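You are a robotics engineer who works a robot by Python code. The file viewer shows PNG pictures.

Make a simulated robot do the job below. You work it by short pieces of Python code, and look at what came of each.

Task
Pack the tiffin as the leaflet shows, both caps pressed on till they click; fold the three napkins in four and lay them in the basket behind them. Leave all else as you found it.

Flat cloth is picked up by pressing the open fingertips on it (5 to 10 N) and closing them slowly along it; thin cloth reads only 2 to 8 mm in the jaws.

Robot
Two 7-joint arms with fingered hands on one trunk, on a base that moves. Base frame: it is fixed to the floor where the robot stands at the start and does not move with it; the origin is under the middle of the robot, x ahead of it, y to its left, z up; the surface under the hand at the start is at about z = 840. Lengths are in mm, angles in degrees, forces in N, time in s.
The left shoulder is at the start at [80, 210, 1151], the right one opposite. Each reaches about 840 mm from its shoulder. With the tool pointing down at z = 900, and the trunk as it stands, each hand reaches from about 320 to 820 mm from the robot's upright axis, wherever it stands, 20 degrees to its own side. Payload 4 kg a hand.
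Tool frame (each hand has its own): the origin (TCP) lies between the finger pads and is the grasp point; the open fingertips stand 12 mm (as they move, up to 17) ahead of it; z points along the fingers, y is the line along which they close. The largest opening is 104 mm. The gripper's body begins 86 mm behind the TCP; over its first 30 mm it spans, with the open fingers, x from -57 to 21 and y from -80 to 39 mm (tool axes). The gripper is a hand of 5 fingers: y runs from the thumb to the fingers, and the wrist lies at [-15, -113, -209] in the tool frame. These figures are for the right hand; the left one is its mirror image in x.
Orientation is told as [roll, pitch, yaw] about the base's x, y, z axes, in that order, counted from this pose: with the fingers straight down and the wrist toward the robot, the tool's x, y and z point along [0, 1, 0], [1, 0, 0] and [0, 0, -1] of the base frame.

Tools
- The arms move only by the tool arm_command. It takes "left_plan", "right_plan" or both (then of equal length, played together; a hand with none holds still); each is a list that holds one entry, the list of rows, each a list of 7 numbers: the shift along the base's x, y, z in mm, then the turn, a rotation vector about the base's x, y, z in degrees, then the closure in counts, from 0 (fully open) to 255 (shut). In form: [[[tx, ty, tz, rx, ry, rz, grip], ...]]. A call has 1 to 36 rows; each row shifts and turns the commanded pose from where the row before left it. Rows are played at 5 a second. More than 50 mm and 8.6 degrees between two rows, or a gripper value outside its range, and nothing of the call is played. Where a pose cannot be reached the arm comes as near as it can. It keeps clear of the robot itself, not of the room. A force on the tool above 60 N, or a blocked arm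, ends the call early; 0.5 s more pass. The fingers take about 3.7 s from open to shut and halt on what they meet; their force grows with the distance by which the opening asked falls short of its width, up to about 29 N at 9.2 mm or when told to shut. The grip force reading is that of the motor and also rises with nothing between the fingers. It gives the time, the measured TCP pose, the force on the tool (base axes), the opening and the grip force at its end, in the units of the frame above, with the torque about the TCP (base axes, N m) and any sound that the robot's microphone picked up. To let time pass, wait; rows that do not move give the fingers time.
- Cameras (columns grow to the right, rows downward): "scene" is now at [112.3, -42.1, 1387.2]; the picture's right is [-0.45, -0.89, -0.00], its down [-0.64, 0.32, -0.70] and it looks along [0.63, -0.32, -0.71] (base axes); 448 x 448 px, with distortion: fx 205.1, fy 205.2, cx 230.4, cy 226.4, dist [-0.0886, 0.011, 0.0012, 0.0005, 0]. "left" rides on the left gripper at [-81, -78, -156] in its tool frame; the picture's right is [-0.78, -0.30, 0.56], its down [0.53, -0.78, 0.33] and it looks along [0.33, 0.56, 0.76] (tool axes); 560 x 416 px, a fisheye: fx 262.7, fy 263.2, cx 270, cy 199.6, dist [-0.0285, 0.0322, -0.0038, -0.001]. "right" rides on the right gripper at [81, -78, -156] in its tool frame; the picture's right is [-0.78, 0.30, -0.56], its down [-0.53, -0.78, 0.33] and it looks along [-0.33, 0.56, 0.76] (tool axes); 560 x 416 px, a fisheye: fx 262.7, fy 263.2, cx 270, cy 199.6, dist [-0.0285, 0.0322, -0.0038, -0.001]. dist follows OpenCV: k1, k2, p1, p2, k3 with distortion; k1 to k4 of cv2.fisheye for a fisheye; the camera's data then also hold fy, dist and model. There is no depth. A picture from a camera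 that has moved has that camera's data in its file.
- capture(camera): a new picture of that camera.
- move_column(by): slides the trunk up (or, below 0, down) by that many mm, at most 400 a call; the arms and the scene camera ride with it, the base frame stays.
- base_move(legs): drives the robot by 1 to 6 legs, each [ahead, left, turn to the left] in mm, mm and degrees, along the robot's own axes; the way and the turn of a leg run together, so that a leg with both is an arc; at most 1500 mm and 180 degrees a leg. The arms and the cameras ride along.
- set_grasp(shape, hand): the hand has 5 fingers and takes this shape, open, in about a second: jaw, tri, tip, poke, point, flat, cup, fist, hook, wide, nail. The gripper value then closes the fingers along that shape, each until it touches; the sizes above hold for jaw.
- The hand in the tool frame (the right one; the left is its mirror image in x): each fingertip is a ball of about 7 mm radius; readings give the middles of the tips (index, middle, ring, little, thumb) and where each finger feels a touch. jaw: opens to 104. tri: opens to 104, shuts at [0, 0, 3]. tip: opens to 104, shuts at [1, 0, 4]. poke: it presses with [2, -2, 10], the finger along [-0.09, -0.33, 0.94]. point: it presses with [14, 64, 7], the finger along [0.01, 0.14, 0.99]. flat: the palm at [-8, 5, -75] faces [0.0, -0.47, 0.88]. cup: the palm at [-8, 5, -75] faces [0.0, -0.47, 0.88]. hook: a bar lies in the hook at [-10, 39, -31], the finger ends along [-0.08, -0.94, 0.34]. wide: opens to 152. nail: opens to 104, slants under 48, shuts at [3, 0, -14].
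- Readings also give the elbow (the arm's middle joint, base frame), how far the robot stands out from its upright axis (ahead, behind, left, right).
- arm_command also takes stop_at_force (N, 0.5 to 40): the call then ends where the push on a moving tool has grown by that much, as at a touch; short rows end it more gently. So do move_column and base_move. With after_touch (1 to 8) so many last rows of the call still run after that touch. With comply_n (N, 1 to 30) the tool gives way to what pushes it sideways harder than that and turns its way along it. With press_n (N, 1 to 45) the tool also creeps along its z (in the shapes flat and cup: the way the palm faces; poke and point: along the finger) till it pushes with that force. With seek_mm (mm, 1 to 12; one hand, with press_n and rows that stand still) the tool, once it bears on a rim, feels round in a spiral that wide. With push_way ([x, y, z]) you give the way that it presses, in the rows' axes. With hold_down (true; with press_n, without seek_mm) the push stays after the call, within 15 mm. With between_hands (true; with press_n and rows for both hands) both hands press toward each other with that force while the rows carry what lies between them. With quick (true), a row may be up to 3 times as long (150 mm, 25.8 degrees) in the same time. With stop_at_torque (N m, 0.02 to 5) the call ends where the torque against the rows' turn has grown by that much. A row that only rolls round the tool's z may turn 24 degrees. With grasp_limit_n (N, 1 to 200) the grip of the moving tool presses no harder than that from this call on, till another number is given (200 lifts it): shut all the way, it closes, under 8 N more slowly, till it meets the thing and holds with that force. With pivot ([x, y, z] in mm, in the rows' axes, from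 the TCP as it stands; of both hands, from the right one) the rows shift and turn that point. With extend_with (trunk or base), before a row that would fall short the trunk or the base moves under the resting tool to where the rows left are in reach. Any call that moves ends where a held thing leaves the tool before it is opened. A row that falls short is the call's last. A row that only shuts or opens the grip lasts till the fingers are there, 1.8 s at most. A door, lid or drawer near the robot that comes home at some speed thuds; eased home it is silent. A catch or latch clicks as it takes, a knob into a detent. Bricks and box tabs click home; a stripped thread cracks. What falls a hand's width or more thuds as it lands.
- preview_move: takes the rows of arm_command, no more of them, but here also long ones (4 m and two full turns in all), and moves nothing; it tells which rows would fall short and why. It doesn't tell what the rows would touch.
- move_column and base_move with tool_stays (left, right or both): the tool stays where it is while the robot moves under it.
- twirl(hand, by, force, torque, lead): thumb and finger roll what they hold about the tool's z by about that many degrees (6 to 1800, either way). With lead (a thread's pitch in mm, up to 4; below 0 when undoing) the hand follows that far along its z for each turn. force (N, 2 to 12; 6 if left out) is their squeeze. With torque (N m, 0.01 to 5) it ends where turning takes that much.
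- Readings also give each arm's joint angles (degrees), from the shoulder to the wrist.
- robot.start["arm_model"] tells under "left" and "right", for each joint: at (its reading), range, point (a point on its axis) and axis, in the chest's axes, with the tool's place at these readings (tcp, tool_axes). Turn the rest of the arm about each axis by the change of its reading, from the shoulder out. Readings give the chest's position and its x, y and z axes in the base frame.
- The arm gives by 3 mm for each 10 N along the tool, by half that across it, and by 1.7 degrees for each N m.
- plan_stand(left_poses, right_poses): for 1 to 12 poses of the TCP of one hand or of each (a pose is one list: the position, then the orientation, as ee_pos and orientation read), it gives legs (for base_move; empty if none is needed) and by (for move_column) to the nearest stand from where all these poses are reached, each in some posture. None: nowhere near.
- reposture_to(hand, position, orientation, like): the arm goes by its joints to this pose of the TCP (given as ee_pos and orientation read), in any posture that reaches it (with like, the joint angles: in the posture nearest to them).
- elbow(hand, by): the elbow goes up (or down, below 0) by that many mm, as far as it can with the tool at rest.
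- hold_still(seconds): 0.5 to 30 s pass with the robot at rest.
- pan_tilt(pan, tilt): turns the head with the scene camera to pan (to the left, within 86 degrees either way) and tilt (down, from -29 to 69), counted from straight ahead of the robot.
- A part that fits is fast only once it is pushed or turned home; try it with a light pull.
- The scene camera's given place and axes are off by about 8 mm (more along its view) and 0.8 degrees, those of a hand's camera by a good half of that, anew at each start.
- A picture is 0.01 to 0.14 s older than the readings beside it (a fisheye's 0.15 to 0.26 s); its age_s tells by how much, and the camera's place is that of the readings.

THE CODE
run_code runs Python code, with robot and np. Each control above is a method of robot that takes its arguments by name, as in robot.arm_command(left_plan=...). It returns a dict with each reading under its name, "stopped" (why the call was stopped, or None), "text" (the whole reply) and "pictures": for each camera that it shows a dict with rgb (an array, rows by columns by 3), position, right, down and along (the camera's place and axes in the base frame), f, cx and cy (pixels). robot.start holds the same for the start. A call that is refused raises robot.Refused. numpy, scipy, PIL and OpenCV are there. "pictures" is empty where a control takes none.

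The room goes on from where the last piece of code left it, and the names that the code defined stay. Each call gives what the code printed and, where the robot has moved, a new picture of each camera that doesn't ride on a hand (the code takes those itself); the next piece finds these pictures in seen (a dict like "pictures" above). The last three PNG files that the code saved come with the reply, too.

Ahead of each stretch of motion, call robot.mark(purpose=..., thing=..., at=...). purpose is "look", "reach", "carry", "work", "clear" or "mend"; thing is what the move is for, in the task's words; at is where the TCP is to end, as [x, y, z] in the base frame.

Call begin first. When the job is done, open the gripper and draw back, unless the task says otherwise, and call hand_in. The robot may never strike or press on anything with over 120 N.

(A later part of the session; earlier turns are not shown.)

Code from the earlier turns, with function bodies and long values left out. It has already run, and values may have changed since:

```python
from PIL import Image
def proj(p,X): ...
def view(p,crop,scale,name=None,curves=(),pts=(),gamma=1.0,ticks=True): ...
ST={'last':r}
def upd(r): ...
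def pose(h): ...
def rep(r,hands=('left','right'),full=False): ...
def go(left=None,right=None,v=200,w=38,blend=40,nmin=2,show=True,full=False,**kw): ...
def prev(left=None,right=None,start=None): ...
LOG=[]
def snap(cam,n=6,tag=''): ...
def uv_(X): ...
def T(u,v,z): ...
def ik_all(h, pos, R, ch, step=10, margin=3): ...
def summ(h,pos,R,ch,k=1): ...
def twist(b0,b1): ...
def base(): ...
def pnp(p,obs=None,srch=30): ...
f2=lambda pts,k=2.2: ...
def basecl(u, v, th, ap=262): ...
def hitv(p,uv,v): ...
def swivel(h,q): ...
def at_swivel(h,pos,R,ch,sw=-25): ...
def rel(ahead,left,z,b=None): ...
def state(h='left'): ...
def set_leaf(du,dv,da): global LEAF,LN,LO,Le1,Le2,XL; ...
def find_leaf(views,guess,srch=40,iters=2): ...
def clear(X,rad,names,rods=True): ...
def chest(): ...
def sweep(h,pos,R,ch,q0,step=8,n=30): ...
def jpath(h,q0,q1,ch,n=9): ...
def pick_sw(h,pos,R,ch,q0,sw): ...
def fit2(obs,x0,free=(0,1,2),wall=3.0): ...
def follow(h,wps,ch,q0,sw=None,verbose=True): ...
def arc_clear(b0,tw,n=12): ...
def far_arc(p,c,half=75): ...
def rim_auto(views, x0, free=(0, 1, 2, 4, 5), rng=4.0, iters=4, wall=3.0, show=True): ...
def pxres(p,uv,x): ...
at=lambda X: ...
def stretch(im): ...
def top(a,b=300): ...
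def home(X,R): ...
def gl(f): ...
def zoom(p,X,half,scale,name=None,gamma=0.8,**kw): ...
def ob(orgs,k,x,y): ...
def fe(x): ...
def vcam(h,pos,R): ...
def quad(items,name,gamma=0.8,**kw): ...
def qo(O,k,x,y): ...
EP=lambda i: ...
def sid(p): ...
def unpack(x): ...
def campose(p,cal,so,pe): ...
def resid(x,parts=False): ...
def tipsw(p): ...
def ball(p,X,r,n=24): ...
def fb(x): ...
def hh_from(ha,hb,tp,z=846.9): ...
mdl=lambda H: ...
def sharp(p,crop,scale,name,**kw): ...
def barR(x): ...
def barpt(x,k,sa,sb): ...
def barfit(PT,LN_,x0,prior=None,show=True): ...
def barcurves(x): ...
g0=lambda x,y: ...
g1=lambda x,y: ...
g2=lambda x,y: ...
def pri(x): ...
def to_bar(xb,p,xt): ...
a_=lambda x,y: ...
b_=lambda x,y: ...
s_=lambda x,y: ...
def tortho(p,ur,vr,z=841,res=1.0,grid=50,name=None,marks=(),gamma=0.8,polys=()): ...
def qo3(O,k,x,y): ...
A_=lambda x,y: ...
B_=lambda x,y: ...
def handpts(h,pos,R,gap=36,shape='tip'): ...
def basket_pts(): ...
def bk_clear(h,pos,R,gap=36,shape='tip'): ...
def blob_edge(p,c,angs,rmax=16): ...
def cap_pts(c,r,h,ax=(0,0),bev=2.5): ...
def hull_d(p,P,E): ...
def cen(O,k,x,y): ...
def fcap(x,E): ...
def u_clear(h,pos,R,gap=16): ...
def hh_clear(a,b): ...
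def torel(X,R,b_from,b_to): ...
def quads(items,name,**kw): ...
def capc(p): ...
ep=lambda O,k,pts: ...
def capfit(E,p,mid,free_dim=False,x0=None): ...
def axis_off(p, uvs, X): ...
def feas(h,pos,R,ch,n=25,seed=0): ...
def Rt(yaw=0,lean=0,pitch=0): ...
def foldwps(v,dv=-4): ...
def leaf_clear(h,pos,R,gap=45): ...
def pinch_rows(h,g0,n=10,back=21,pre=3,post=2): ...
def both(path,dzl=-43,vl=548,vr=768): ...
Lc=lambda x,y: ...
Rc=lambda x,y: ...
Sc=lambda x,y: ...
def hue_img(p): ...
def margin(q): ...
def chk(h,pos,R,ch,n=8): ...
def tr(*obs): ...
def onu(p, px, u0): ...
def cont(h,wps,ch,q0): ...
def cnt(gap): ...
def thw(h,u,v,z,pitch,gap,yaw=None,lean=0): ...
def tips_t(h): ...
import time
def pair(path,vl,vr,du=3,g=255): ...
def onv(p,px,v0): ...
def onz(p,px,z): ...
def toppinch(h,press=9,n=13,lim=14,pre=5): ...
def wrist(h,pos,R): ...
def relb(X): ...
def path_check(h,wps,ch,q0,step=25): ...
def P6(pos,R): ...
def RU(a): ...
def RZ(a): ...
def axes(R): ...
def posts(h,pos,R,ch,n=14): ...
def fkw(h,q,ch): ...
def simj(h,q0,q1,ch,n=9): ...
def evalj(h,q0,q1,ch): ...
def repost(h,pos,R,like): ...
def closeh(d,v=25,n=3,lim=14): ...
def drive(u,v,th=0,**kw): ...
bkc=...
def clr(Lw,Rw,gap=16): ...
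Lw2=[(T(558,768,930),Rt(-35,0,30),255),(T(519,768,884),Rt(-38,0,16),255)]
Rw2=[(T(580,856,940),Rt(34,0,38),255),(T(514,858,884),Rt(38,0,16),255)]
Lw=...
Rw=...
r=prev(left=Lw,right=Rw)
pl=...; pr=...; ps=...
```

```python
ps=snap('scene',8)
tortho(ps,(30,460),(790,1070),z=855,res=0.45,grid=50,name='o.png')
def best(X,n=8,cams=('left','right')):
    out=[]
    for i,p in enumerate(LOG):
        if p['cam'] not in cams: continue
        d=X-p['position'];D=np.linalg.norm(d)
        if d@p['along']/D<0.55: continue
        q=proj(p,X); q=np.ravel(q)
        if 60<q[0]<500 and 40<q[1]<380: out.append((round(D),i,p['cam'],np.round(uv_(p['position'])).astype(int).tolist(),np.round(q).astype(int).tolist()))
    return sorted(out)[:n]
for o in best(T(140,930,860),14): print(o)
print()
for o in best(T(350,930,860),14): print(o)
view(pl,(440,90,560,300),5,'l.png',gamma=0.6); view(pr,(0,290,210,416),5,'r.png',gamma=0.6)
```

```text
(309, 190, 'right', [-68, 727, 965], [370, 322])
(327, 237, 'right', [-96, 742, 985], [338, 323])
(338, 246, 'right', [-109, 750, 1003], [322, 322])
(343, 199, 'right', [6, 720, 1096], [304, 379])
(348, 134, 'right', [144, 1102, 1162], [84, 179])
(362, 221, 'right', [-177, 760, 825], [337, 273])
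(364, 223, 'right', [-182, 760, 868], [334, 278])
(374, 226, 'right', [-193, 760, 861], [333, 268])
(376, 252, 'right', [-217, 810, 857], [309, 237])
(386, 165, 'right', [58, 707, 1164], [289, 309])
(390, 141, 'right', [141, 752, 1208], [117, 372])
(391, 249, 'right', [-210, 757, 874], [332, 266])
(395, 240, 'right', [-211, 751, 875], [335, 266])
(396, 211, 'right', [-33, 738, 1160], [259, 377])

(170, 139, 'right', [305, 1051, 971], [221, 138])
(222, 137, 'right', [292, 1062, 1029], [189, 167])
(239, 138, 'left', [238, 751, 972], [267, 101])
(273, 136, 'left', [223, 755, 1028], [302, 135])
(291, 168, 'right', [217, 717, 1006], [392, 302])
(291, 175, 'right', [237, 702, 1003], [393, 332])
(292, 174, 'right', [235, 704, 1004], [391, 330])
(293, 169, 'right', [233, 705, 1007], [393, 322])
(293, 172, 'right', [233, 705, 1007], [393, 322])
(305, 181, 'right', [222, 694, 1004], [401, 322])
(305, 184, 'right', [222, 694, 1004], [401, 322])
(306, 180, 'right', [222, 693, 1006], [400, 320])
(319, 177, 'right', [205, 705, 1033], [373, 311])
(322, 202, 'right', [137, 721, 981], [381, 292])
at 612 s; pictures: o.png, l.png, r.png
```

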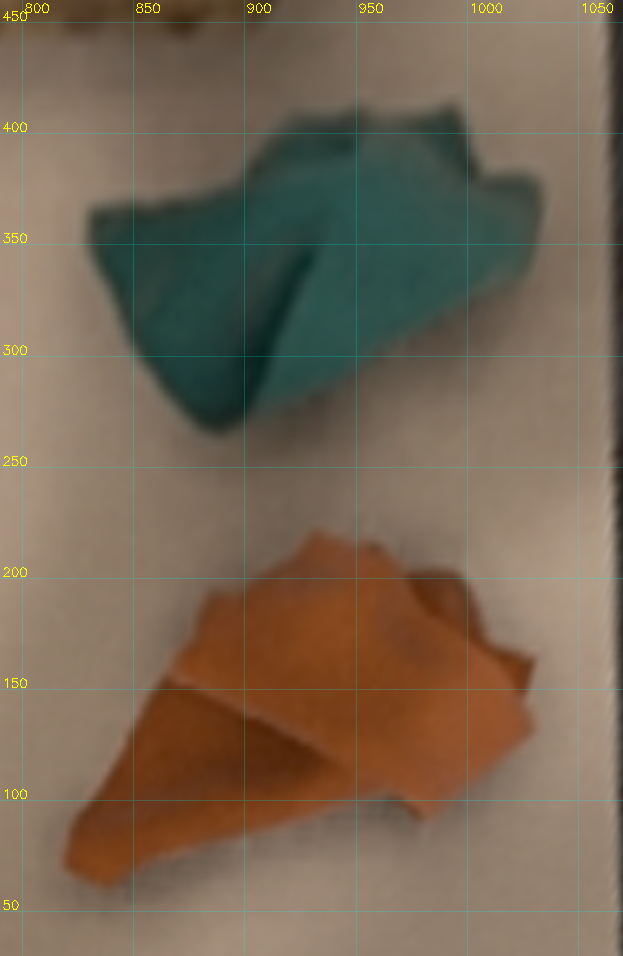

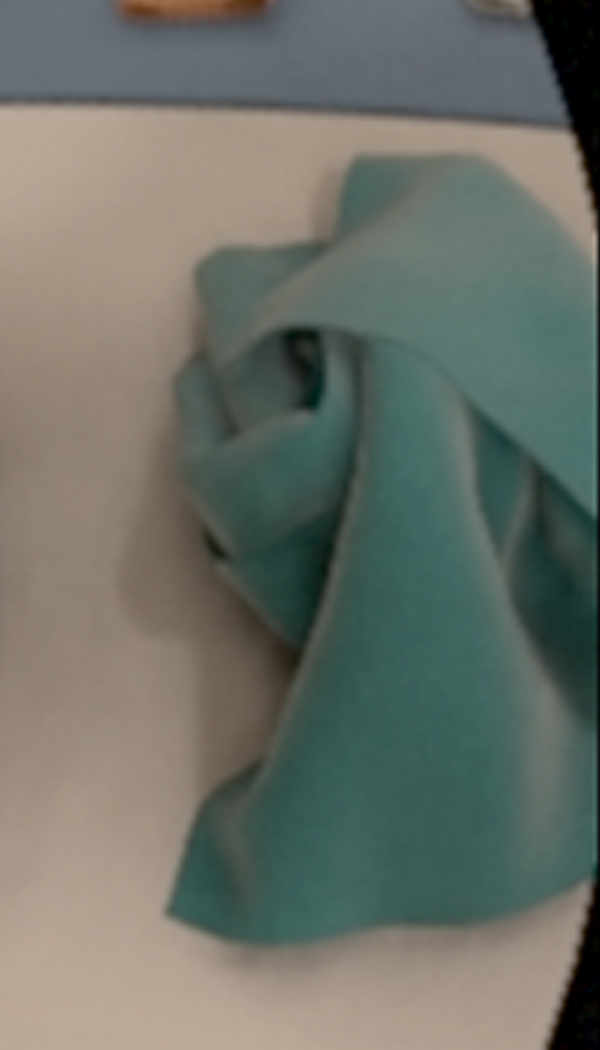

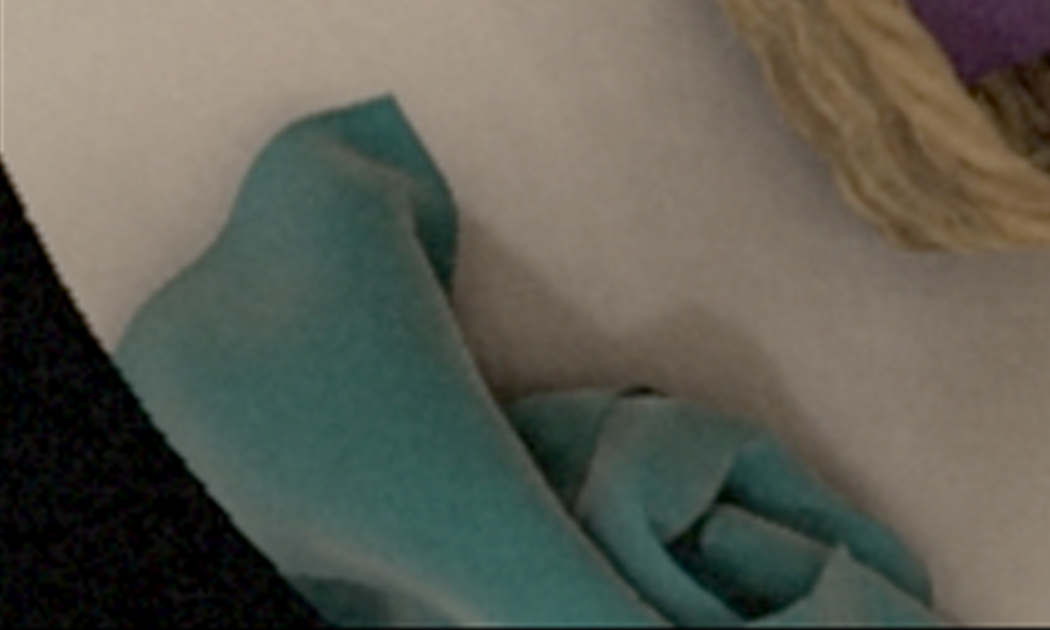

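```python
def around(p,X,half=70,scale=6,gamma=0.6):
    q=np.ravel(proj(p,X));x0,y0=int(q[0]-half),int(q[1]-half*0.8)
    return view(p,(x0,y0,x0+2*half,y0+int(1.6*half)),scale,None,gamma=gamma),(x0,y0)
def sheet(items,name,half=70,scale=4):
    ims=[];
    for i,X in items:
        im,o=around(LOG[i],X,half,scale);ims.append(im);print(i,LOG[i]['cam'],o,np.round(uv_(LOG[i]['position'])))
    while len(ims)%2: ims.append(np.zeros_like(ims[0]))
    Image.fromarray(np.vstack([np.hstack(ims[k:k+2]) for k in range(0,len(ims),2)])).save(name)
Xo=T(140,925,860);Xt=T(350,930,860)
sheet([(190,Xo),(246,Xo),(134,Xo),(141,Xo)],'a.png',85,3.4)
sheet([(139,Xt),(137,Xt),(138,Xt),(136,Xt)],'b.png',130,2.2)
print([ (i,p['cam'],np.round(uv_(p['position'])).astype(int).tolist()) for i,p in enumerate(LOG) if i>255 and p['cam']!='scene'][:40])
```

```text
190 right (282, 251) [-68. 727. 965.]
246 right (233, 252) [-109.  750. 1003.]
134 right (-1, 107) [ 144. 1102. 1162.]
141 right (29, 301) [ 141.  752. 1208.]
139 right (90, 33) [ 305. 1051.  971.]
137 right (59, 63) [ 292. 1062. 1029.]
138 left (137, -3) [238. 751. 972.]
136 left (172, 30) [ 223.  755. 1028.]
[(257, 'left', [-202, 660, 858]), (258, 'right', [-13, 730, 1023]), (259, 'left', [-207, 658, 861]), (260, 'right', [-13, 730, 1023]), (261, 'left', [-207, 657, 862]), (262, 'right', [2, 732, 999]), (263, 'left', [-128, 666, 1127]), (264, 'right', [44, 732, 1171]), (267, 'right', [44, 732, 1171]), (268, 'left', [-195, 726, 1084]), (269, 'right', [-14, 785, 1168]), (271, 'left', [-197, 513, 897]), (272, 'right', [-11, 557, 1019]), (275, 'left', [-197, 513, 897]), (276, 'right', [-11, 557, 1019]), (277, 'left', [-195, 471, 872]), (278, 'right', [-23, 542, 1008]), (280, 'left', [-195, 471, 872]), (281, 'left', [-249, 463, 875]), (282,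 'right', [-23, 542, 1008]), (283, 'left', [-249, 463, 875]), (284, 'right', [-56, 585, 1084]), (286, 'left', [-288, 458, 888]), (287, 'right', [-281, 662, 891]), (288, 'right', [-170, 600, 793]), (289, 'left', [-191, 507, 863]), (290, 'right', [-188, 610, 865]), (291, 'left', [-202, 498, 865]), (292, 'right', [-167, 568, 772]), (293, 'left', [-202, 498, 865]), (294, 'right', [-190, 603, 866]), (295, 'left', [-99, 498, 1127]), (296, 'right', [-93, 626, 1126]), (298, 'left', [326, 700, 1128]), (299, 'right', [334, 828, 1127]), (301, 'left', [410, 751, 1027]), (302, 'right', [443, 865, 999]), (304, 'left', [371, 761, 1014]), (305, 'right', [374, 867, 1014]), (307, 'left', [333, 739, 1109])]
at 612 s; pictures: a.png, b.png
```

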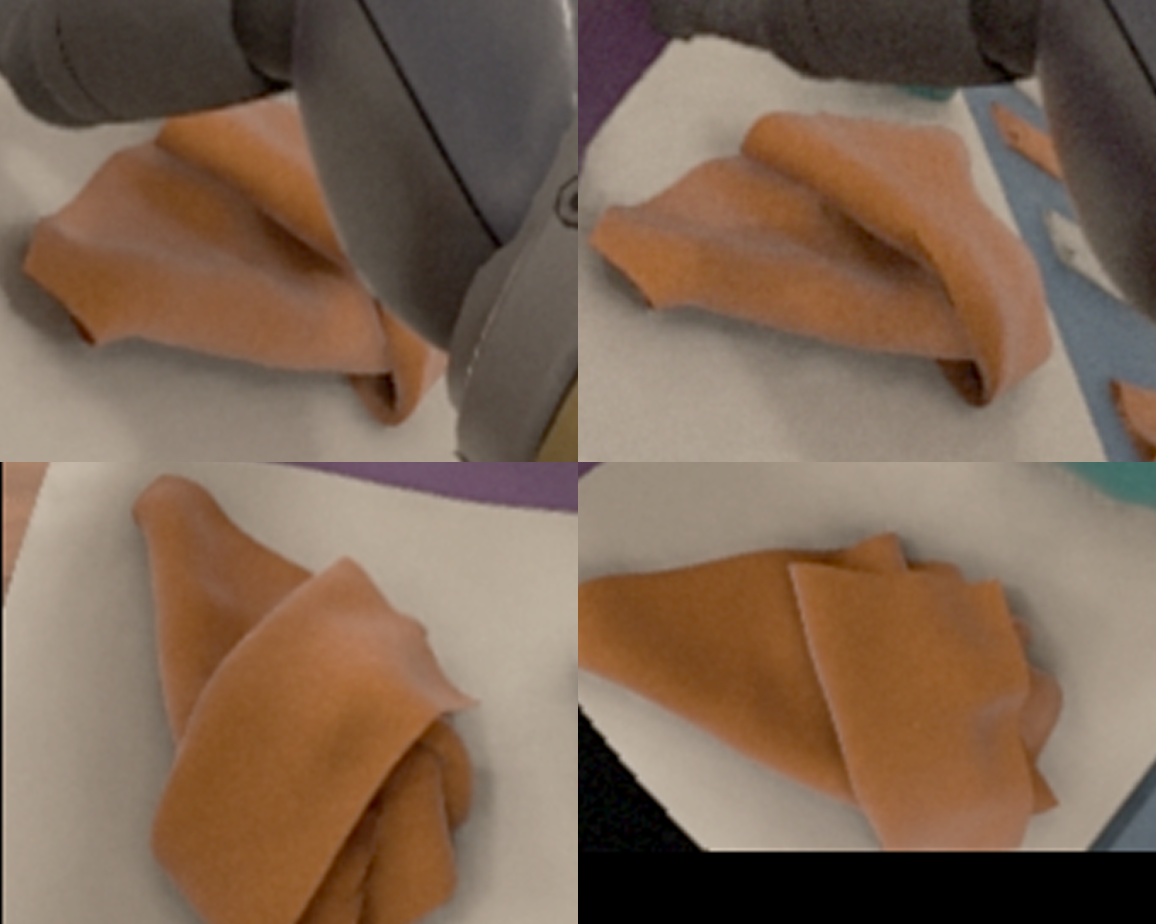

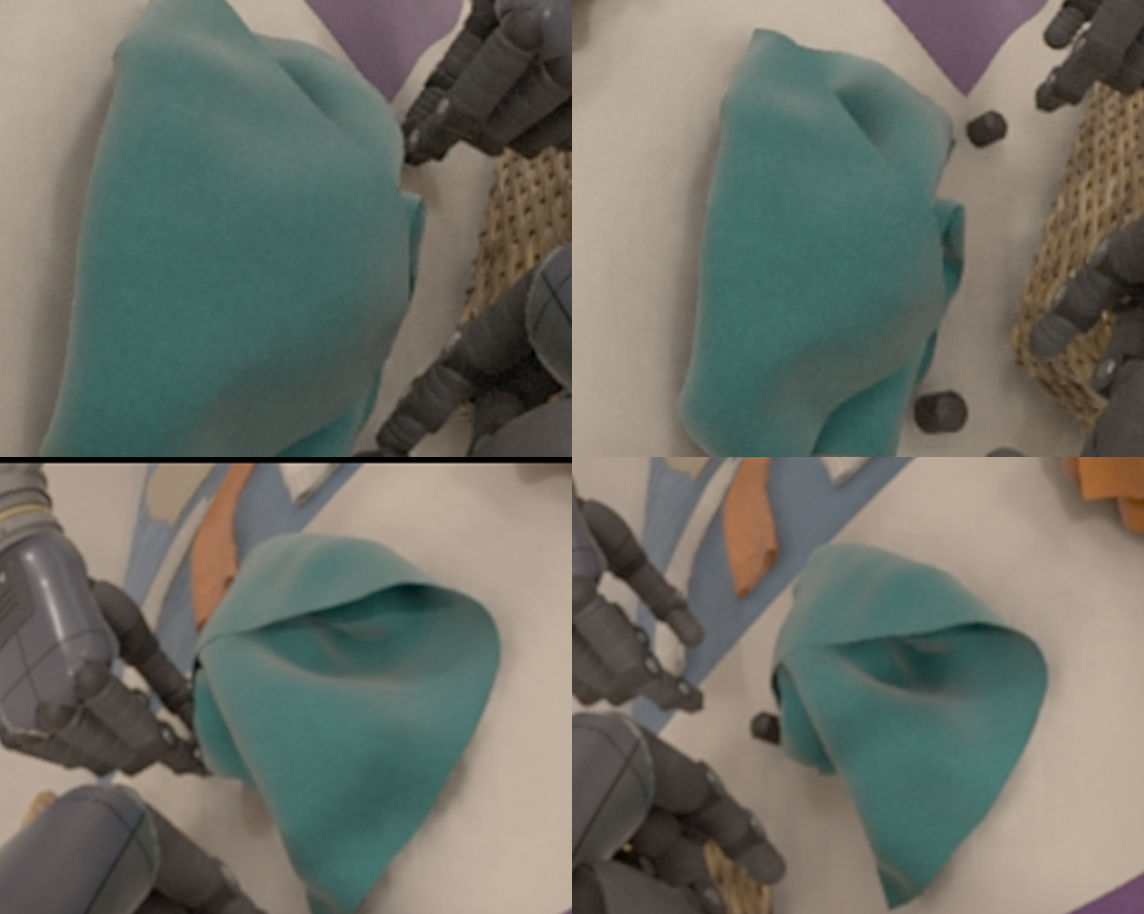

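```python
Xa=T(358,845,850)
for o in best(Xa,8): print(o)
sheet([(304,Xa),(305,Xa),(307,Xa),(308,Xa)],'a.png',55,5.2)
sheet([(136,Xa),(138,Xa),(175,Xa),(184,Xa)],'b.png',55,5.2)
Xb=T(395,950,870)
sheet([(304,Xb),(307,Xb),(308,Xb),(138,Xb)],'c.png',55,5.2)
```

```text
(195, 138, 'left', [238, 751, 972], [285, 189])
(240, 136, 'left', [223, 755, 1028], [321, 214])
(241, 175, 'right', [237, 702, 1003], [344, 284])
(242, 174, 'right', [235, 704, 1004], [341, 282])
(244, 139, 'right', [305, 1051, 971], [256, 94])
(244, 169, 'right', [233, 705, 1007], [344, 273])
(244, 172, 'right', [233, 705, 1007], [344, 274])
(246, 168, 'right', [217, 717, 1006], [343, 249])
304 left (473, 190) [ 371.  761. 1014.]
305 right (-15, 295) [ 374.  867. 1014.]
307 left (438, 218) [ 333.  739. 1109.]
308 right (13, 282) [ 334.  890. 1114.]
136 left (266, 170) [ 223.  755. 1028.]
138 left (230, 145) [238. 751. 972.]
175 right (288, 239) [ 237.  702. 1003.]
184 right (299, 231) [ 222.  694. 1004.]
304 left (441, 48) [ 371.  761. 1014.]
307 left (430, 116) [ 333.  739. 1109.]
308 right (114, 360) [ 334.  890. 1114.]
138 left (175, 69) [238. 751. 972.]
at 612 s; pictures: a.png, b.png, c.png
```

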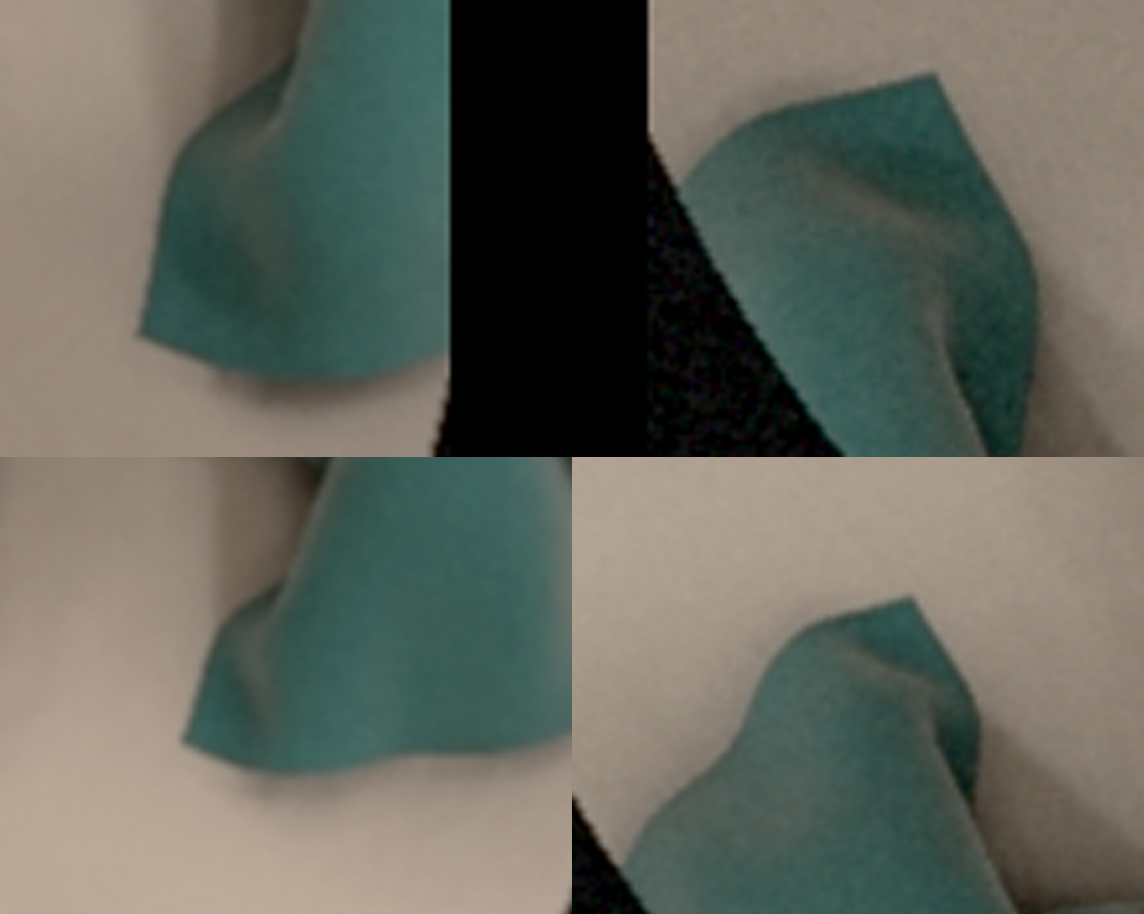

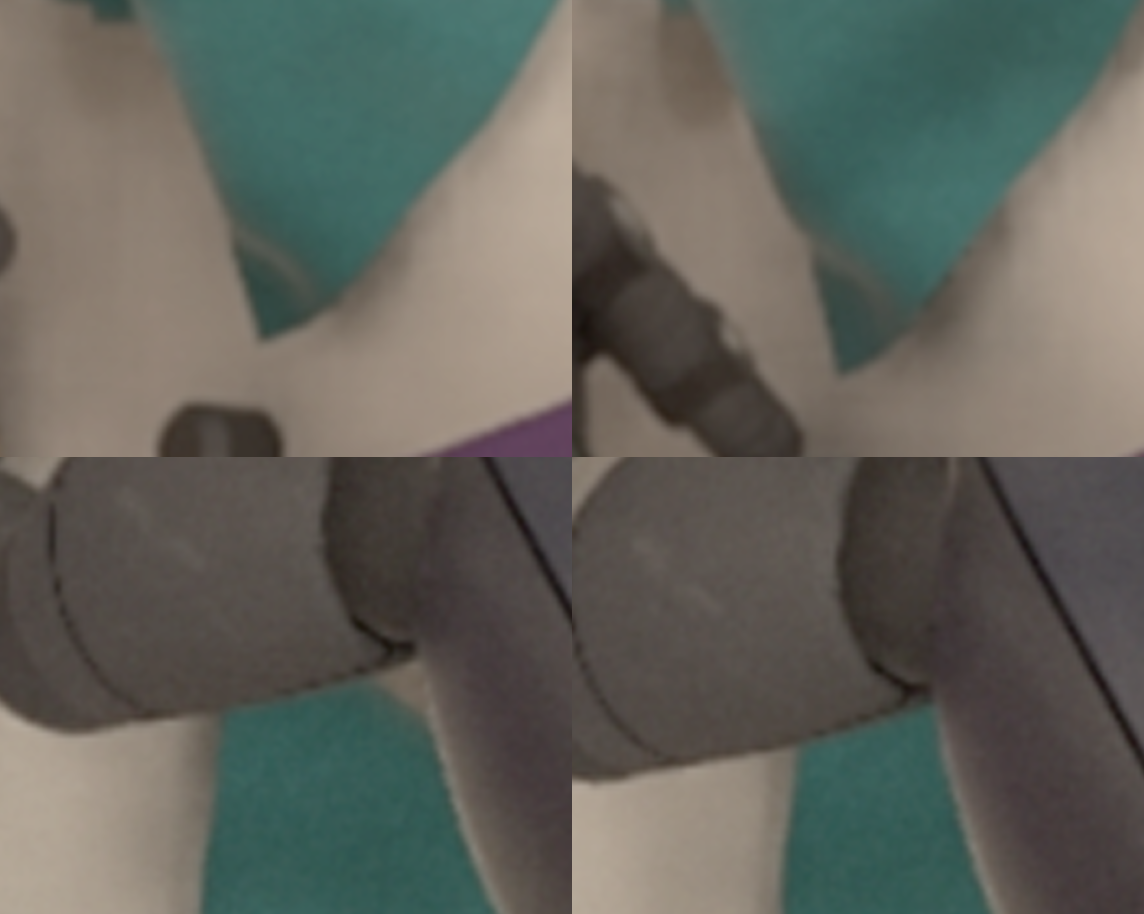

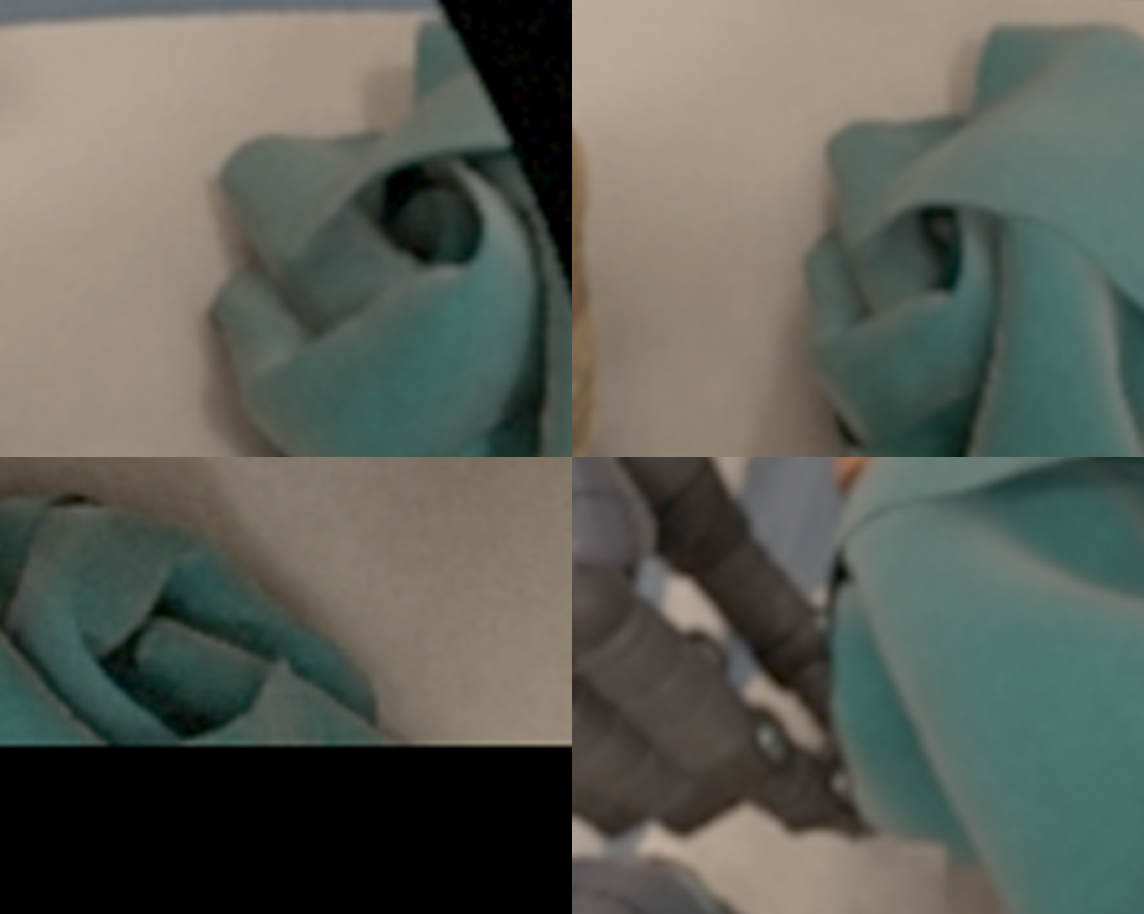

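```python
A,B=LOG[304],LOG[305];C,D=LOG[307],LOG[308]
fa=lambda x,y:(473+x/5.2,190+y/5.2); fb=lambda x,y:(-15+(x-572)/5.2,295+y/5.2)
fc=lambda x,y:(438+x/5.2,218+(y-457)/5.2); fd=lambda x,y:(13+(x-572)/5.2,282+(y-457)/5.2)
print('tip',tr((A,fa(138,335)),(B,fb(935,72))),tr((C,fc(182,742)),(D,fd(913,597))))
print('edge2',tr((A,fa(178,152)),(B,fb(1037,275))),tr((C,fc(220,627)),(D,fd(979,715))))
print('hump',tr((A,fa(262,140)),(B,fb(940,275))))
print('edge1',tr((A,fa(300,382)),(B,fb(760,118))),tr((C,fc(295,775)),(D,fd(800,630))),tr((C,fc(420,752)),(D,fd(730,748))))
print('B tip',tr((C,(430+(860-572)/5.2,116+242/5.2)),(D,(114+283/5.2,360+(660-457)/5.2))))
o1=tortho(A,(310,400),(800,890),z=850,res=0.18,grid=10,name='a.png');o2=tortho(B,(310,400),(800,890),z=850,res=0.18,grid=10,name='b.png')
r=ST['last']; print(r['left_joint angles'],r['right_joint angles'])
```

```text
tip (array([373.9, 831. , 841.1]), [array([-0.4, -0.1]), array([-0.4,  0.2])]) (array([376.3, 831.9, 839.2]), [array([-0.3, -0.1]), array([-0.3,  0.1])])
edge2 (array([374.9, 856.4, 841. ]), [array([-0.2, -0.1]), array([-0.2,  0.1])]) (array([377.4, 857. , 838.9]), [array([-0.1, -0. ]), array([-0.1,  0. ])])
hump (array([364.6, 853.2, 854.6]), [array([-0.8, -0.2]), array([-0.9,  0.4])])
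edge1 (array([351.9, 829.7, 845.4]), [array([-0.3, -0.1]), array([-0.3,  0.1])]) (array([351.7, 830.8, 846.2]), [array([-0.6, -0.2]), array([-0.6,  0.3])]) (array([329.6, 844.1, 842.4]), [array([-0.7, -0.2]), array([-0.7,  0.3])])
B tip (array([395.7, 945. , 871.7]), [array([-1. , -0.3]), array([-1.1,  0.7])])
[11.1, 114.0, -143.6, 75.7, 132.5, 4.6, 3.4] [43.4, 86.9, -97.4, 79.4, 87.7, -24.5, 0.2]
at 612 s; pictures: a.png, b.png
```

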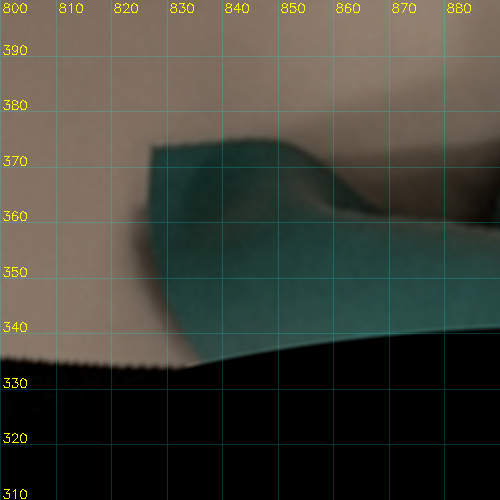

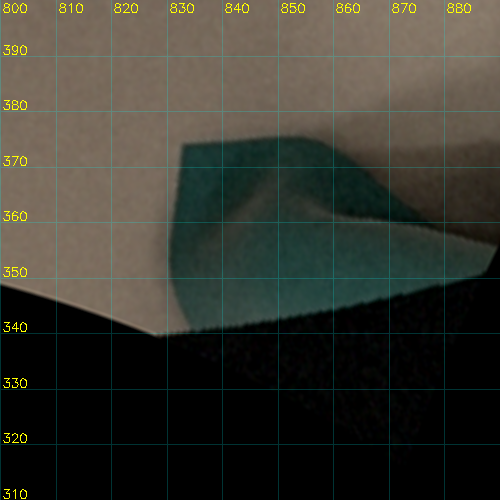

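```python
Lw=[(T(400,700,1020),Rt(-33,0,38),150),(T(300,640,1020),Rt(-35,0,50),130)]
Rw=[(T(400,862,985),Rt(24,0,8),140),(T(360,851,890),Rt(15,0,0.5),130)]
r=prev(left=Lw,right=Rw); print(bk_clear('right',T(360,851,851),Rt(15,0,0.5),50,'tip'),hh_clear(Lw[-1][:2],Rw[-1][:2]))
if r['text'].startswith('every row'):
    robot.mark(purpose='reach',thing='teal napkin, its free corner',at=list(map(float,T(360,851,851))))
    go(left=Lw,right=Rw,v=150,blend=30,full=True)
    pl=snap('left',2); pr=snap('right',3)
    view(pl,(0,0,560,416),2,'l.png',gamma=0.7); view(pr,(0,0,560,416),2,'r.png',gamma=0.7,pts=[T(374,831,842),T(364,853,855)])
    print(tips_t('right'))
```

```text
left hand would fall short: row 1, 2 (row 1: the arm would meet the robot's body; short by 101.0 mm and 18.0 degrees; another posture of the arm reaches the last pose; with extend_with the robot looks for a place from which the rows are in reach)
left fingertips at the last pose, as now bent (base frame): [[625.0, -608.0, 1036.0], [638.0, -596.0, 1035.0], [607.0, -537.0, 1050.0], [612.0, -524.0, 1053.0], [611.0, -578.0, 1000.0]]
right fingertips at the last pose, as now bent (base frame): [[652.0, -796.0, 887.0], [653.0, -813.0, 887.0], [623.0, -831.0, 947.0], [622.0, -842.0, 953.0], [606.0, -807.0, 888.0]]
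31 115
at 612 s; pictures: scene
```

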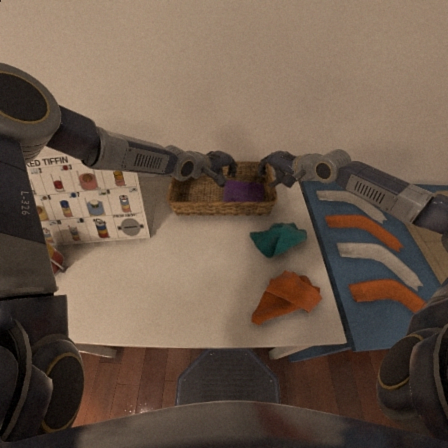

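```python
robot.mark(purpose='reach',thing='teal napkin, its free corner',at=list(map(float,T(360,851,851))))
r=upd(robot.elbow(hand='left',by=-170)); rep(r,['left'],True); print(uv_(r['left_elbow']))
drive(-300,670,0)
Rw=[(T(358,835,960),Rt(22,0,6),140),(T(360,851,890),Rt(15,0,0.5),130)]
r=prev(right=Rw); print(bk_clear('right',T(360,851,851),Rt(15,0,0.5),50,'tip'),hh_clear(pose('left'),Rw[-1][:2]))
if r['text'].startswith('every row'):
    go(right=Rw,v=150,blend=30,full=True)
    pl=snap('left',2); pr=snap('right',3)
    view(pl,(0,0,560,416),2,'l.png',gamma=0.7); view(pr,(0,0,560,416),2,'r.png',gamma=0.7,pts=[T(374,831,842),T(364,853,855)])
    print(tips_t('right'))
```

```text
> left hand out of reach, approached as far as the arm can: row 1
left pos [777.1, -736.3, 990.1] ori [0.4, -19.7, -49.9] F [0.0, 3.7, 1.2] T [-0.29, 0.1, -0.2] gap 31.9 gf 0.2
   tips [[-8.2, 23.3, 4.3], [9.4, 23.5, 4.0], [24.8, -7.1, -55.4], [37.2, -8.7, -61.7], [0.3, -24.2, 3.1]] 
    q [13.4, 112.3, -139.1, 75.8, 164.8, 3.2, -32.5] elbow [535.0, -397.0, 1337.0]
t 613.1 base [136.5, -593.8, -13.7] chest [139.9, -596.5, 1209.2]
[ 172.9  473.7 1337. ]
left pos [669.7, -614.8, 989.9] ori [0.4, -19.7, -49.6] F [-0.1, 3.7, -0.1] T [-0.3, -0.02, -0.2] gap 31.9 gf 0.0
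right pos [634.9, -743.2, 997.4] ori [-0.3, -20.5, 23.3] F [-0.8, 2.5, -0.1] T [-0.26, -0.06, -0.07] gap 32.3 gf 0.0
t 615.1 base [27.2, -481.4, -13.2] chest [31.7, -479.1, 1209.2]
base [-301.5  673.5] 0.2
every row is in reach
right fingertips at the last pose, as now bent (base frame): [[652.0, -797.0, 886.0], [653.0, -814.0, 886.0], [623.0, -832.0, 946.0], [622.0, -843.0, 952.0], [606.0, -808.0, 887.0]]
31 116
  > right joints allow a turn about the tool's z of: [110.0, -70.0]
right pos [629.6, -807.1, 890.2] ori [-0.1, -0.6, 1.8] F [0.5, 1.9, 2.3] T [-0.3, 0.28, 0.07] gap 49.6 gf 0.1
   tips [[9.3, 31.3, 4.3], [-7.8, 31.9, 4.2], [-25.4, -6.4, -55.4], [-35.7, -8.5, -62.3], [-0.5, -33.3, 3.0]] 
    q [34.2, 86.1, -108.0, 66.0, 76.3, -36.8, 27.5] elbow [247.0, -934.0, 1194.0]
t 617.2 base [27.2, -481.5, -13.2] chest [32.3, -479.4, 1208.5]
[[387.8 833.6 886.2]
 [392.8 849.9 886.3]
 [359.8 877.  945.6]
 [360.4 887.5 952.5]
 [328.  860.  886.9]]
at 617 s; pictures: scene, l.png, r.png
```

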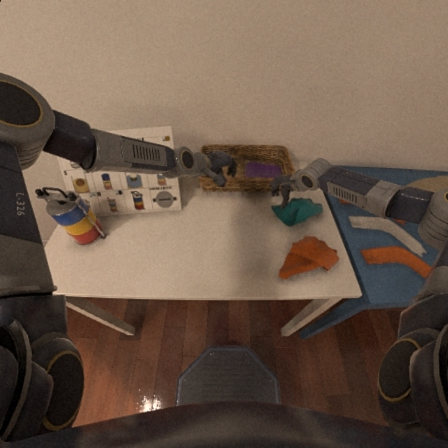

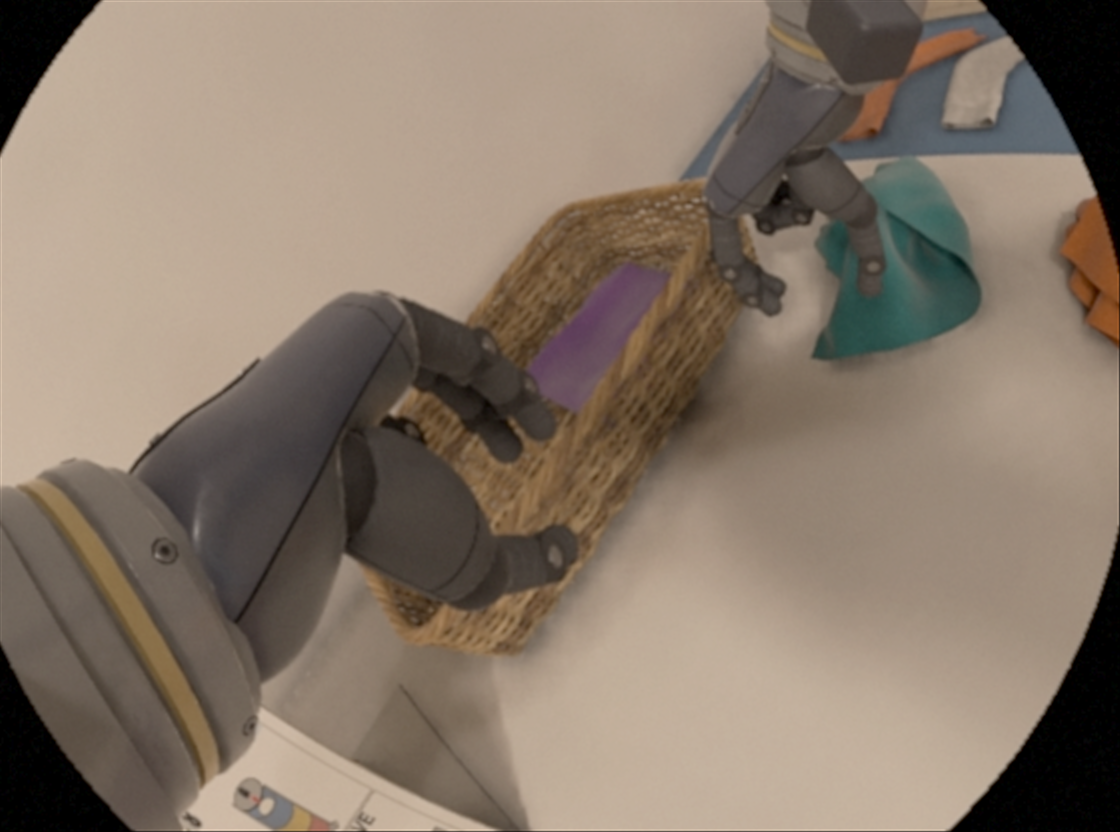

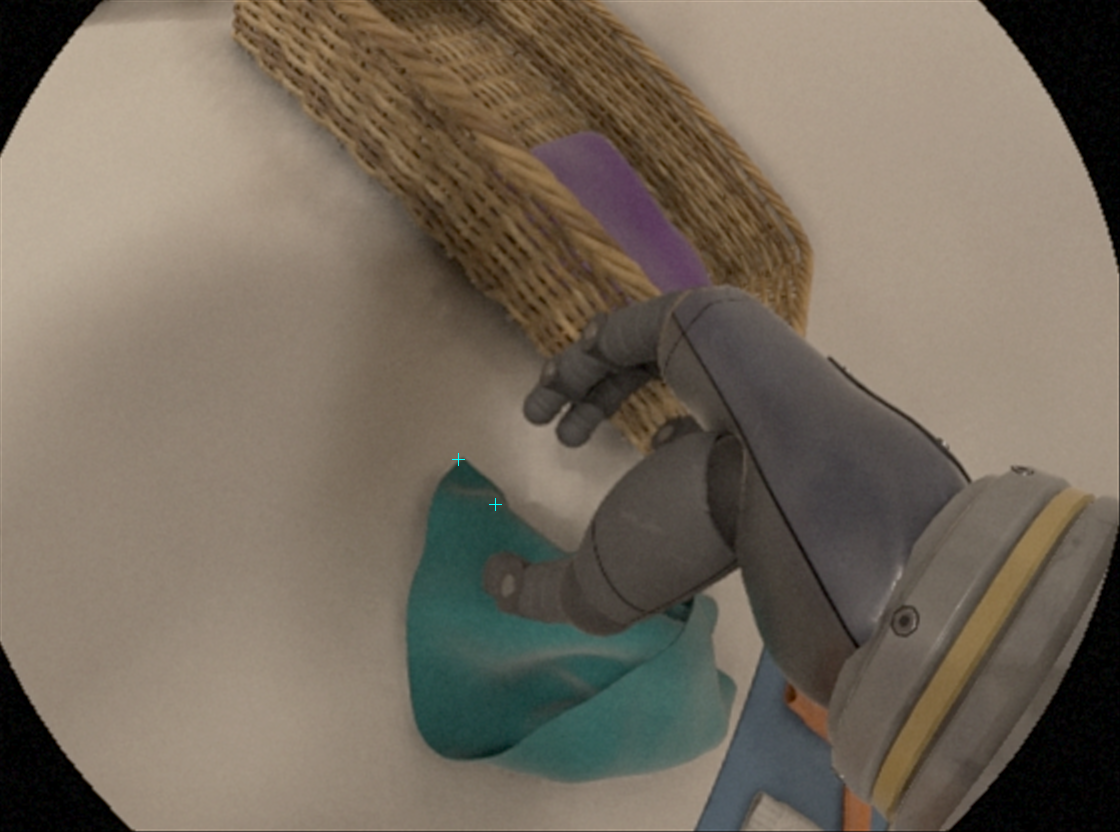

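```python
go(right=[(T(361,848,855),Rt(15,0,0.5),130)],v=60)
r=toppinch('right',press=7,n=11,pre=4)
pl=snap('left',2); pr=snap('right',3)
view(pl,(350,70,520,220),6,'l.png',gamma=0.7); view(pr,(170,150,400,400),4,'r.png',gamma=0.7)
print(tips_t('right'))
```

```text
> right joints allow a turn about the tool's z of: [100.0, 0.0]
right pos [630.9, -804.7, 854.8] ori [-0.1, -0.5, 1.4] F [-0.1, 1.9, 3.1] T [-0.44, 0.19, 0.06] gap 49.6 gf 0.0
t 618.7 base [27.2, -481.5, -13.2] chest [32.2, -479.5, 1209.2]
  > right joints allow a turn about the tool's z of: [100.0, 0.0]
right pos [632.3, -806.1, 850.8] ori [-0.1, -0.9, 1.2] F [1.4, 0.9, 6.9] T [-0.25, -0.09, 0.05] gap 3.6 gf 14.7
    right_mean force [0.19, 1.26, 6.07]
    right_touch [[5.6, 8.2, 11.4], None, None, None, None]
   tips [[9.1, 8.8, 3.0], [-9.3, 6.0, 3.4], [-25.8, -4.7, -66.3], [-36.8, -4.7, -70.9], [2.5, -2.5, 0.8]] 
    q [32.3, 81.4, -110.0, 62.0, 72.6, -32.9, 29.1] elbow [253.0, -926.0, 1171.0]
t 624.6 base [27.3, -481.5, -13.2] chest [31.6, -479.1, 1209.2]
[[368.6 838.1 847.9]
 [370.5 856.6 847.5]
 [363.3 875.4 917.1]
 [366.  886.1 921.7]
 [359.3 847.4 850. ]]
at 625 s; pictures: scene, l.png, r.png
```

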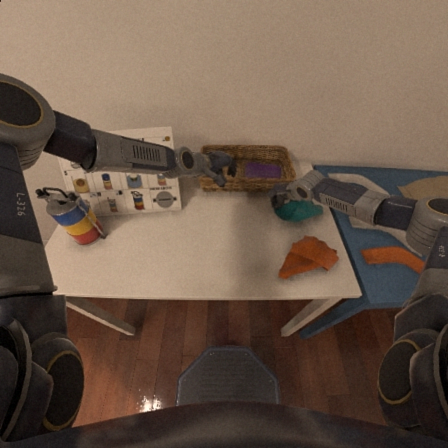

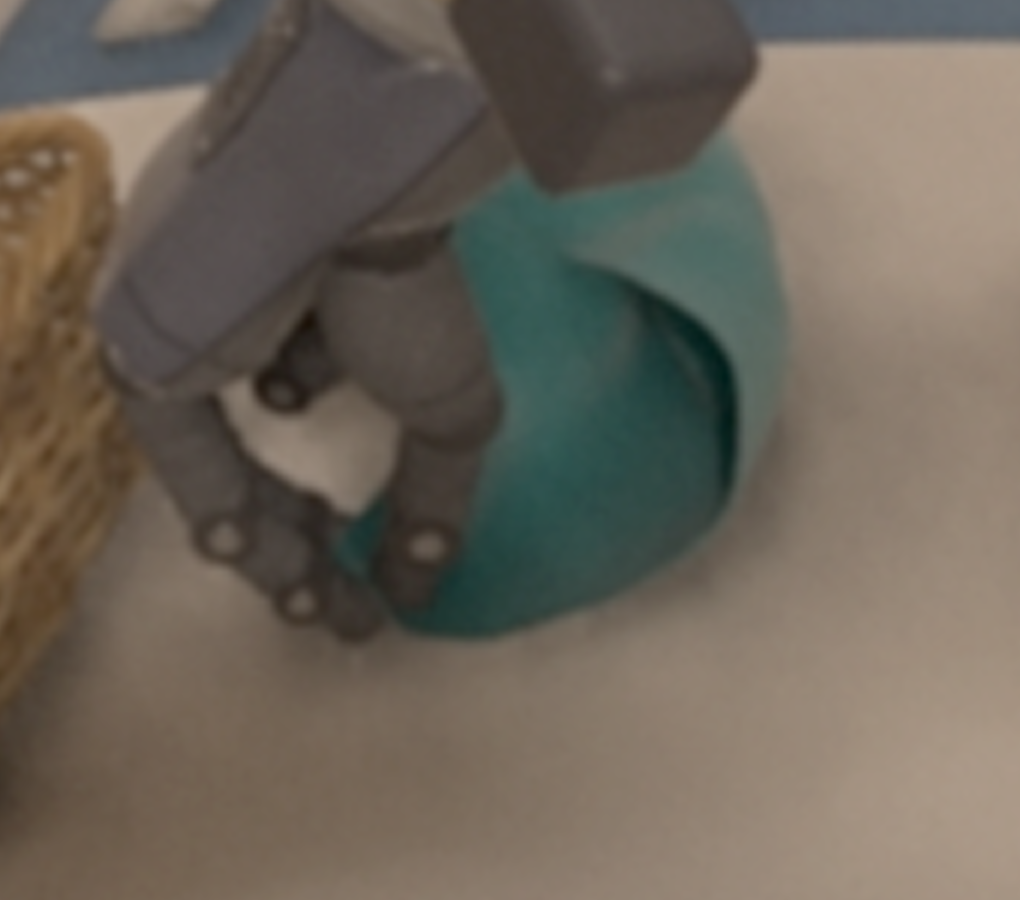

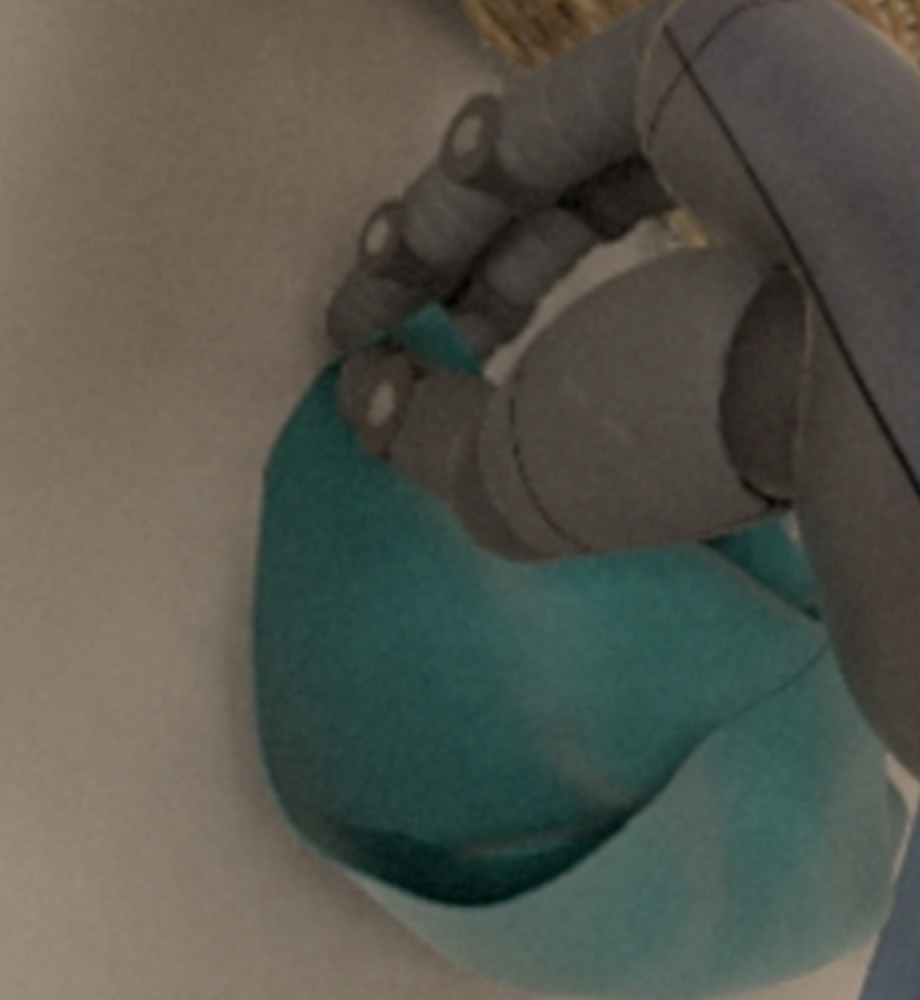

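```python
Rw=[(T(360,850,900),Rt(15,0,3),255),(T(350,850,1080),Rt(15,0,18),255),(T(340,815,1275),Rt(15,0,34),255)]
r=prev(right=Rw)
if r['text'].startswith('every row'):
    robot.mark(purpose='work',thing='teal napkin, shake it open',at=list(map(float,Rw[-1][0])))
    go(right=Rw,v=140,blend=50,full=True); time.sleep(1.5)
    pl=snap('left',1); pr=snap('right',1); ps=snap('scene',2)
    view(pl,(0,0,560,416),2,'l.png',gamma=0.7); view(pr,(0,0,560,416),2,'r.png',gamma=0.7); view(ps,(200,20,400,260),4,'s.png',gamma=0.7)
```

```text
every row is in reach
right fingertips at the last pose, as now bent (base frame): [[626.0, -757.0, 1273.0], [624.0, -775.0, 1272.0], [579.0, -793.0, 1324.0], [575.0, -804.0, 1328.0], [615.0, -764.0, 1269.0]]
  > right joints allow a turn about the tool's z of: [100.0, -110.0]
right pos [618.1, -765.2, 1271.8] ori [0.0, -33.4, 1.9] F [-0.2, 1.6, 1.3] T [-0.29, 0.2, -0.05] gap 3.4 gf 14.4
   tips [[9.3, 7.4, 3.3], [-10.3, 5.1, 3.4], [-25.8, -4.7, -66.3], [-36.8, -4.7, -70.9], [1.9, -2.7, 1.7]] 
    q [44.7, 99.6, -62.2, 89.7, 60.9, -57.8, 36.8] elbow [202.0, -962.0, 1251.0]
t 629.9 base [27.2, -481.5, -13.2] chest [32.0, -479.5, 1209.8]
at 634 s; pictures: scene, l.png, r.png, s.png
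```

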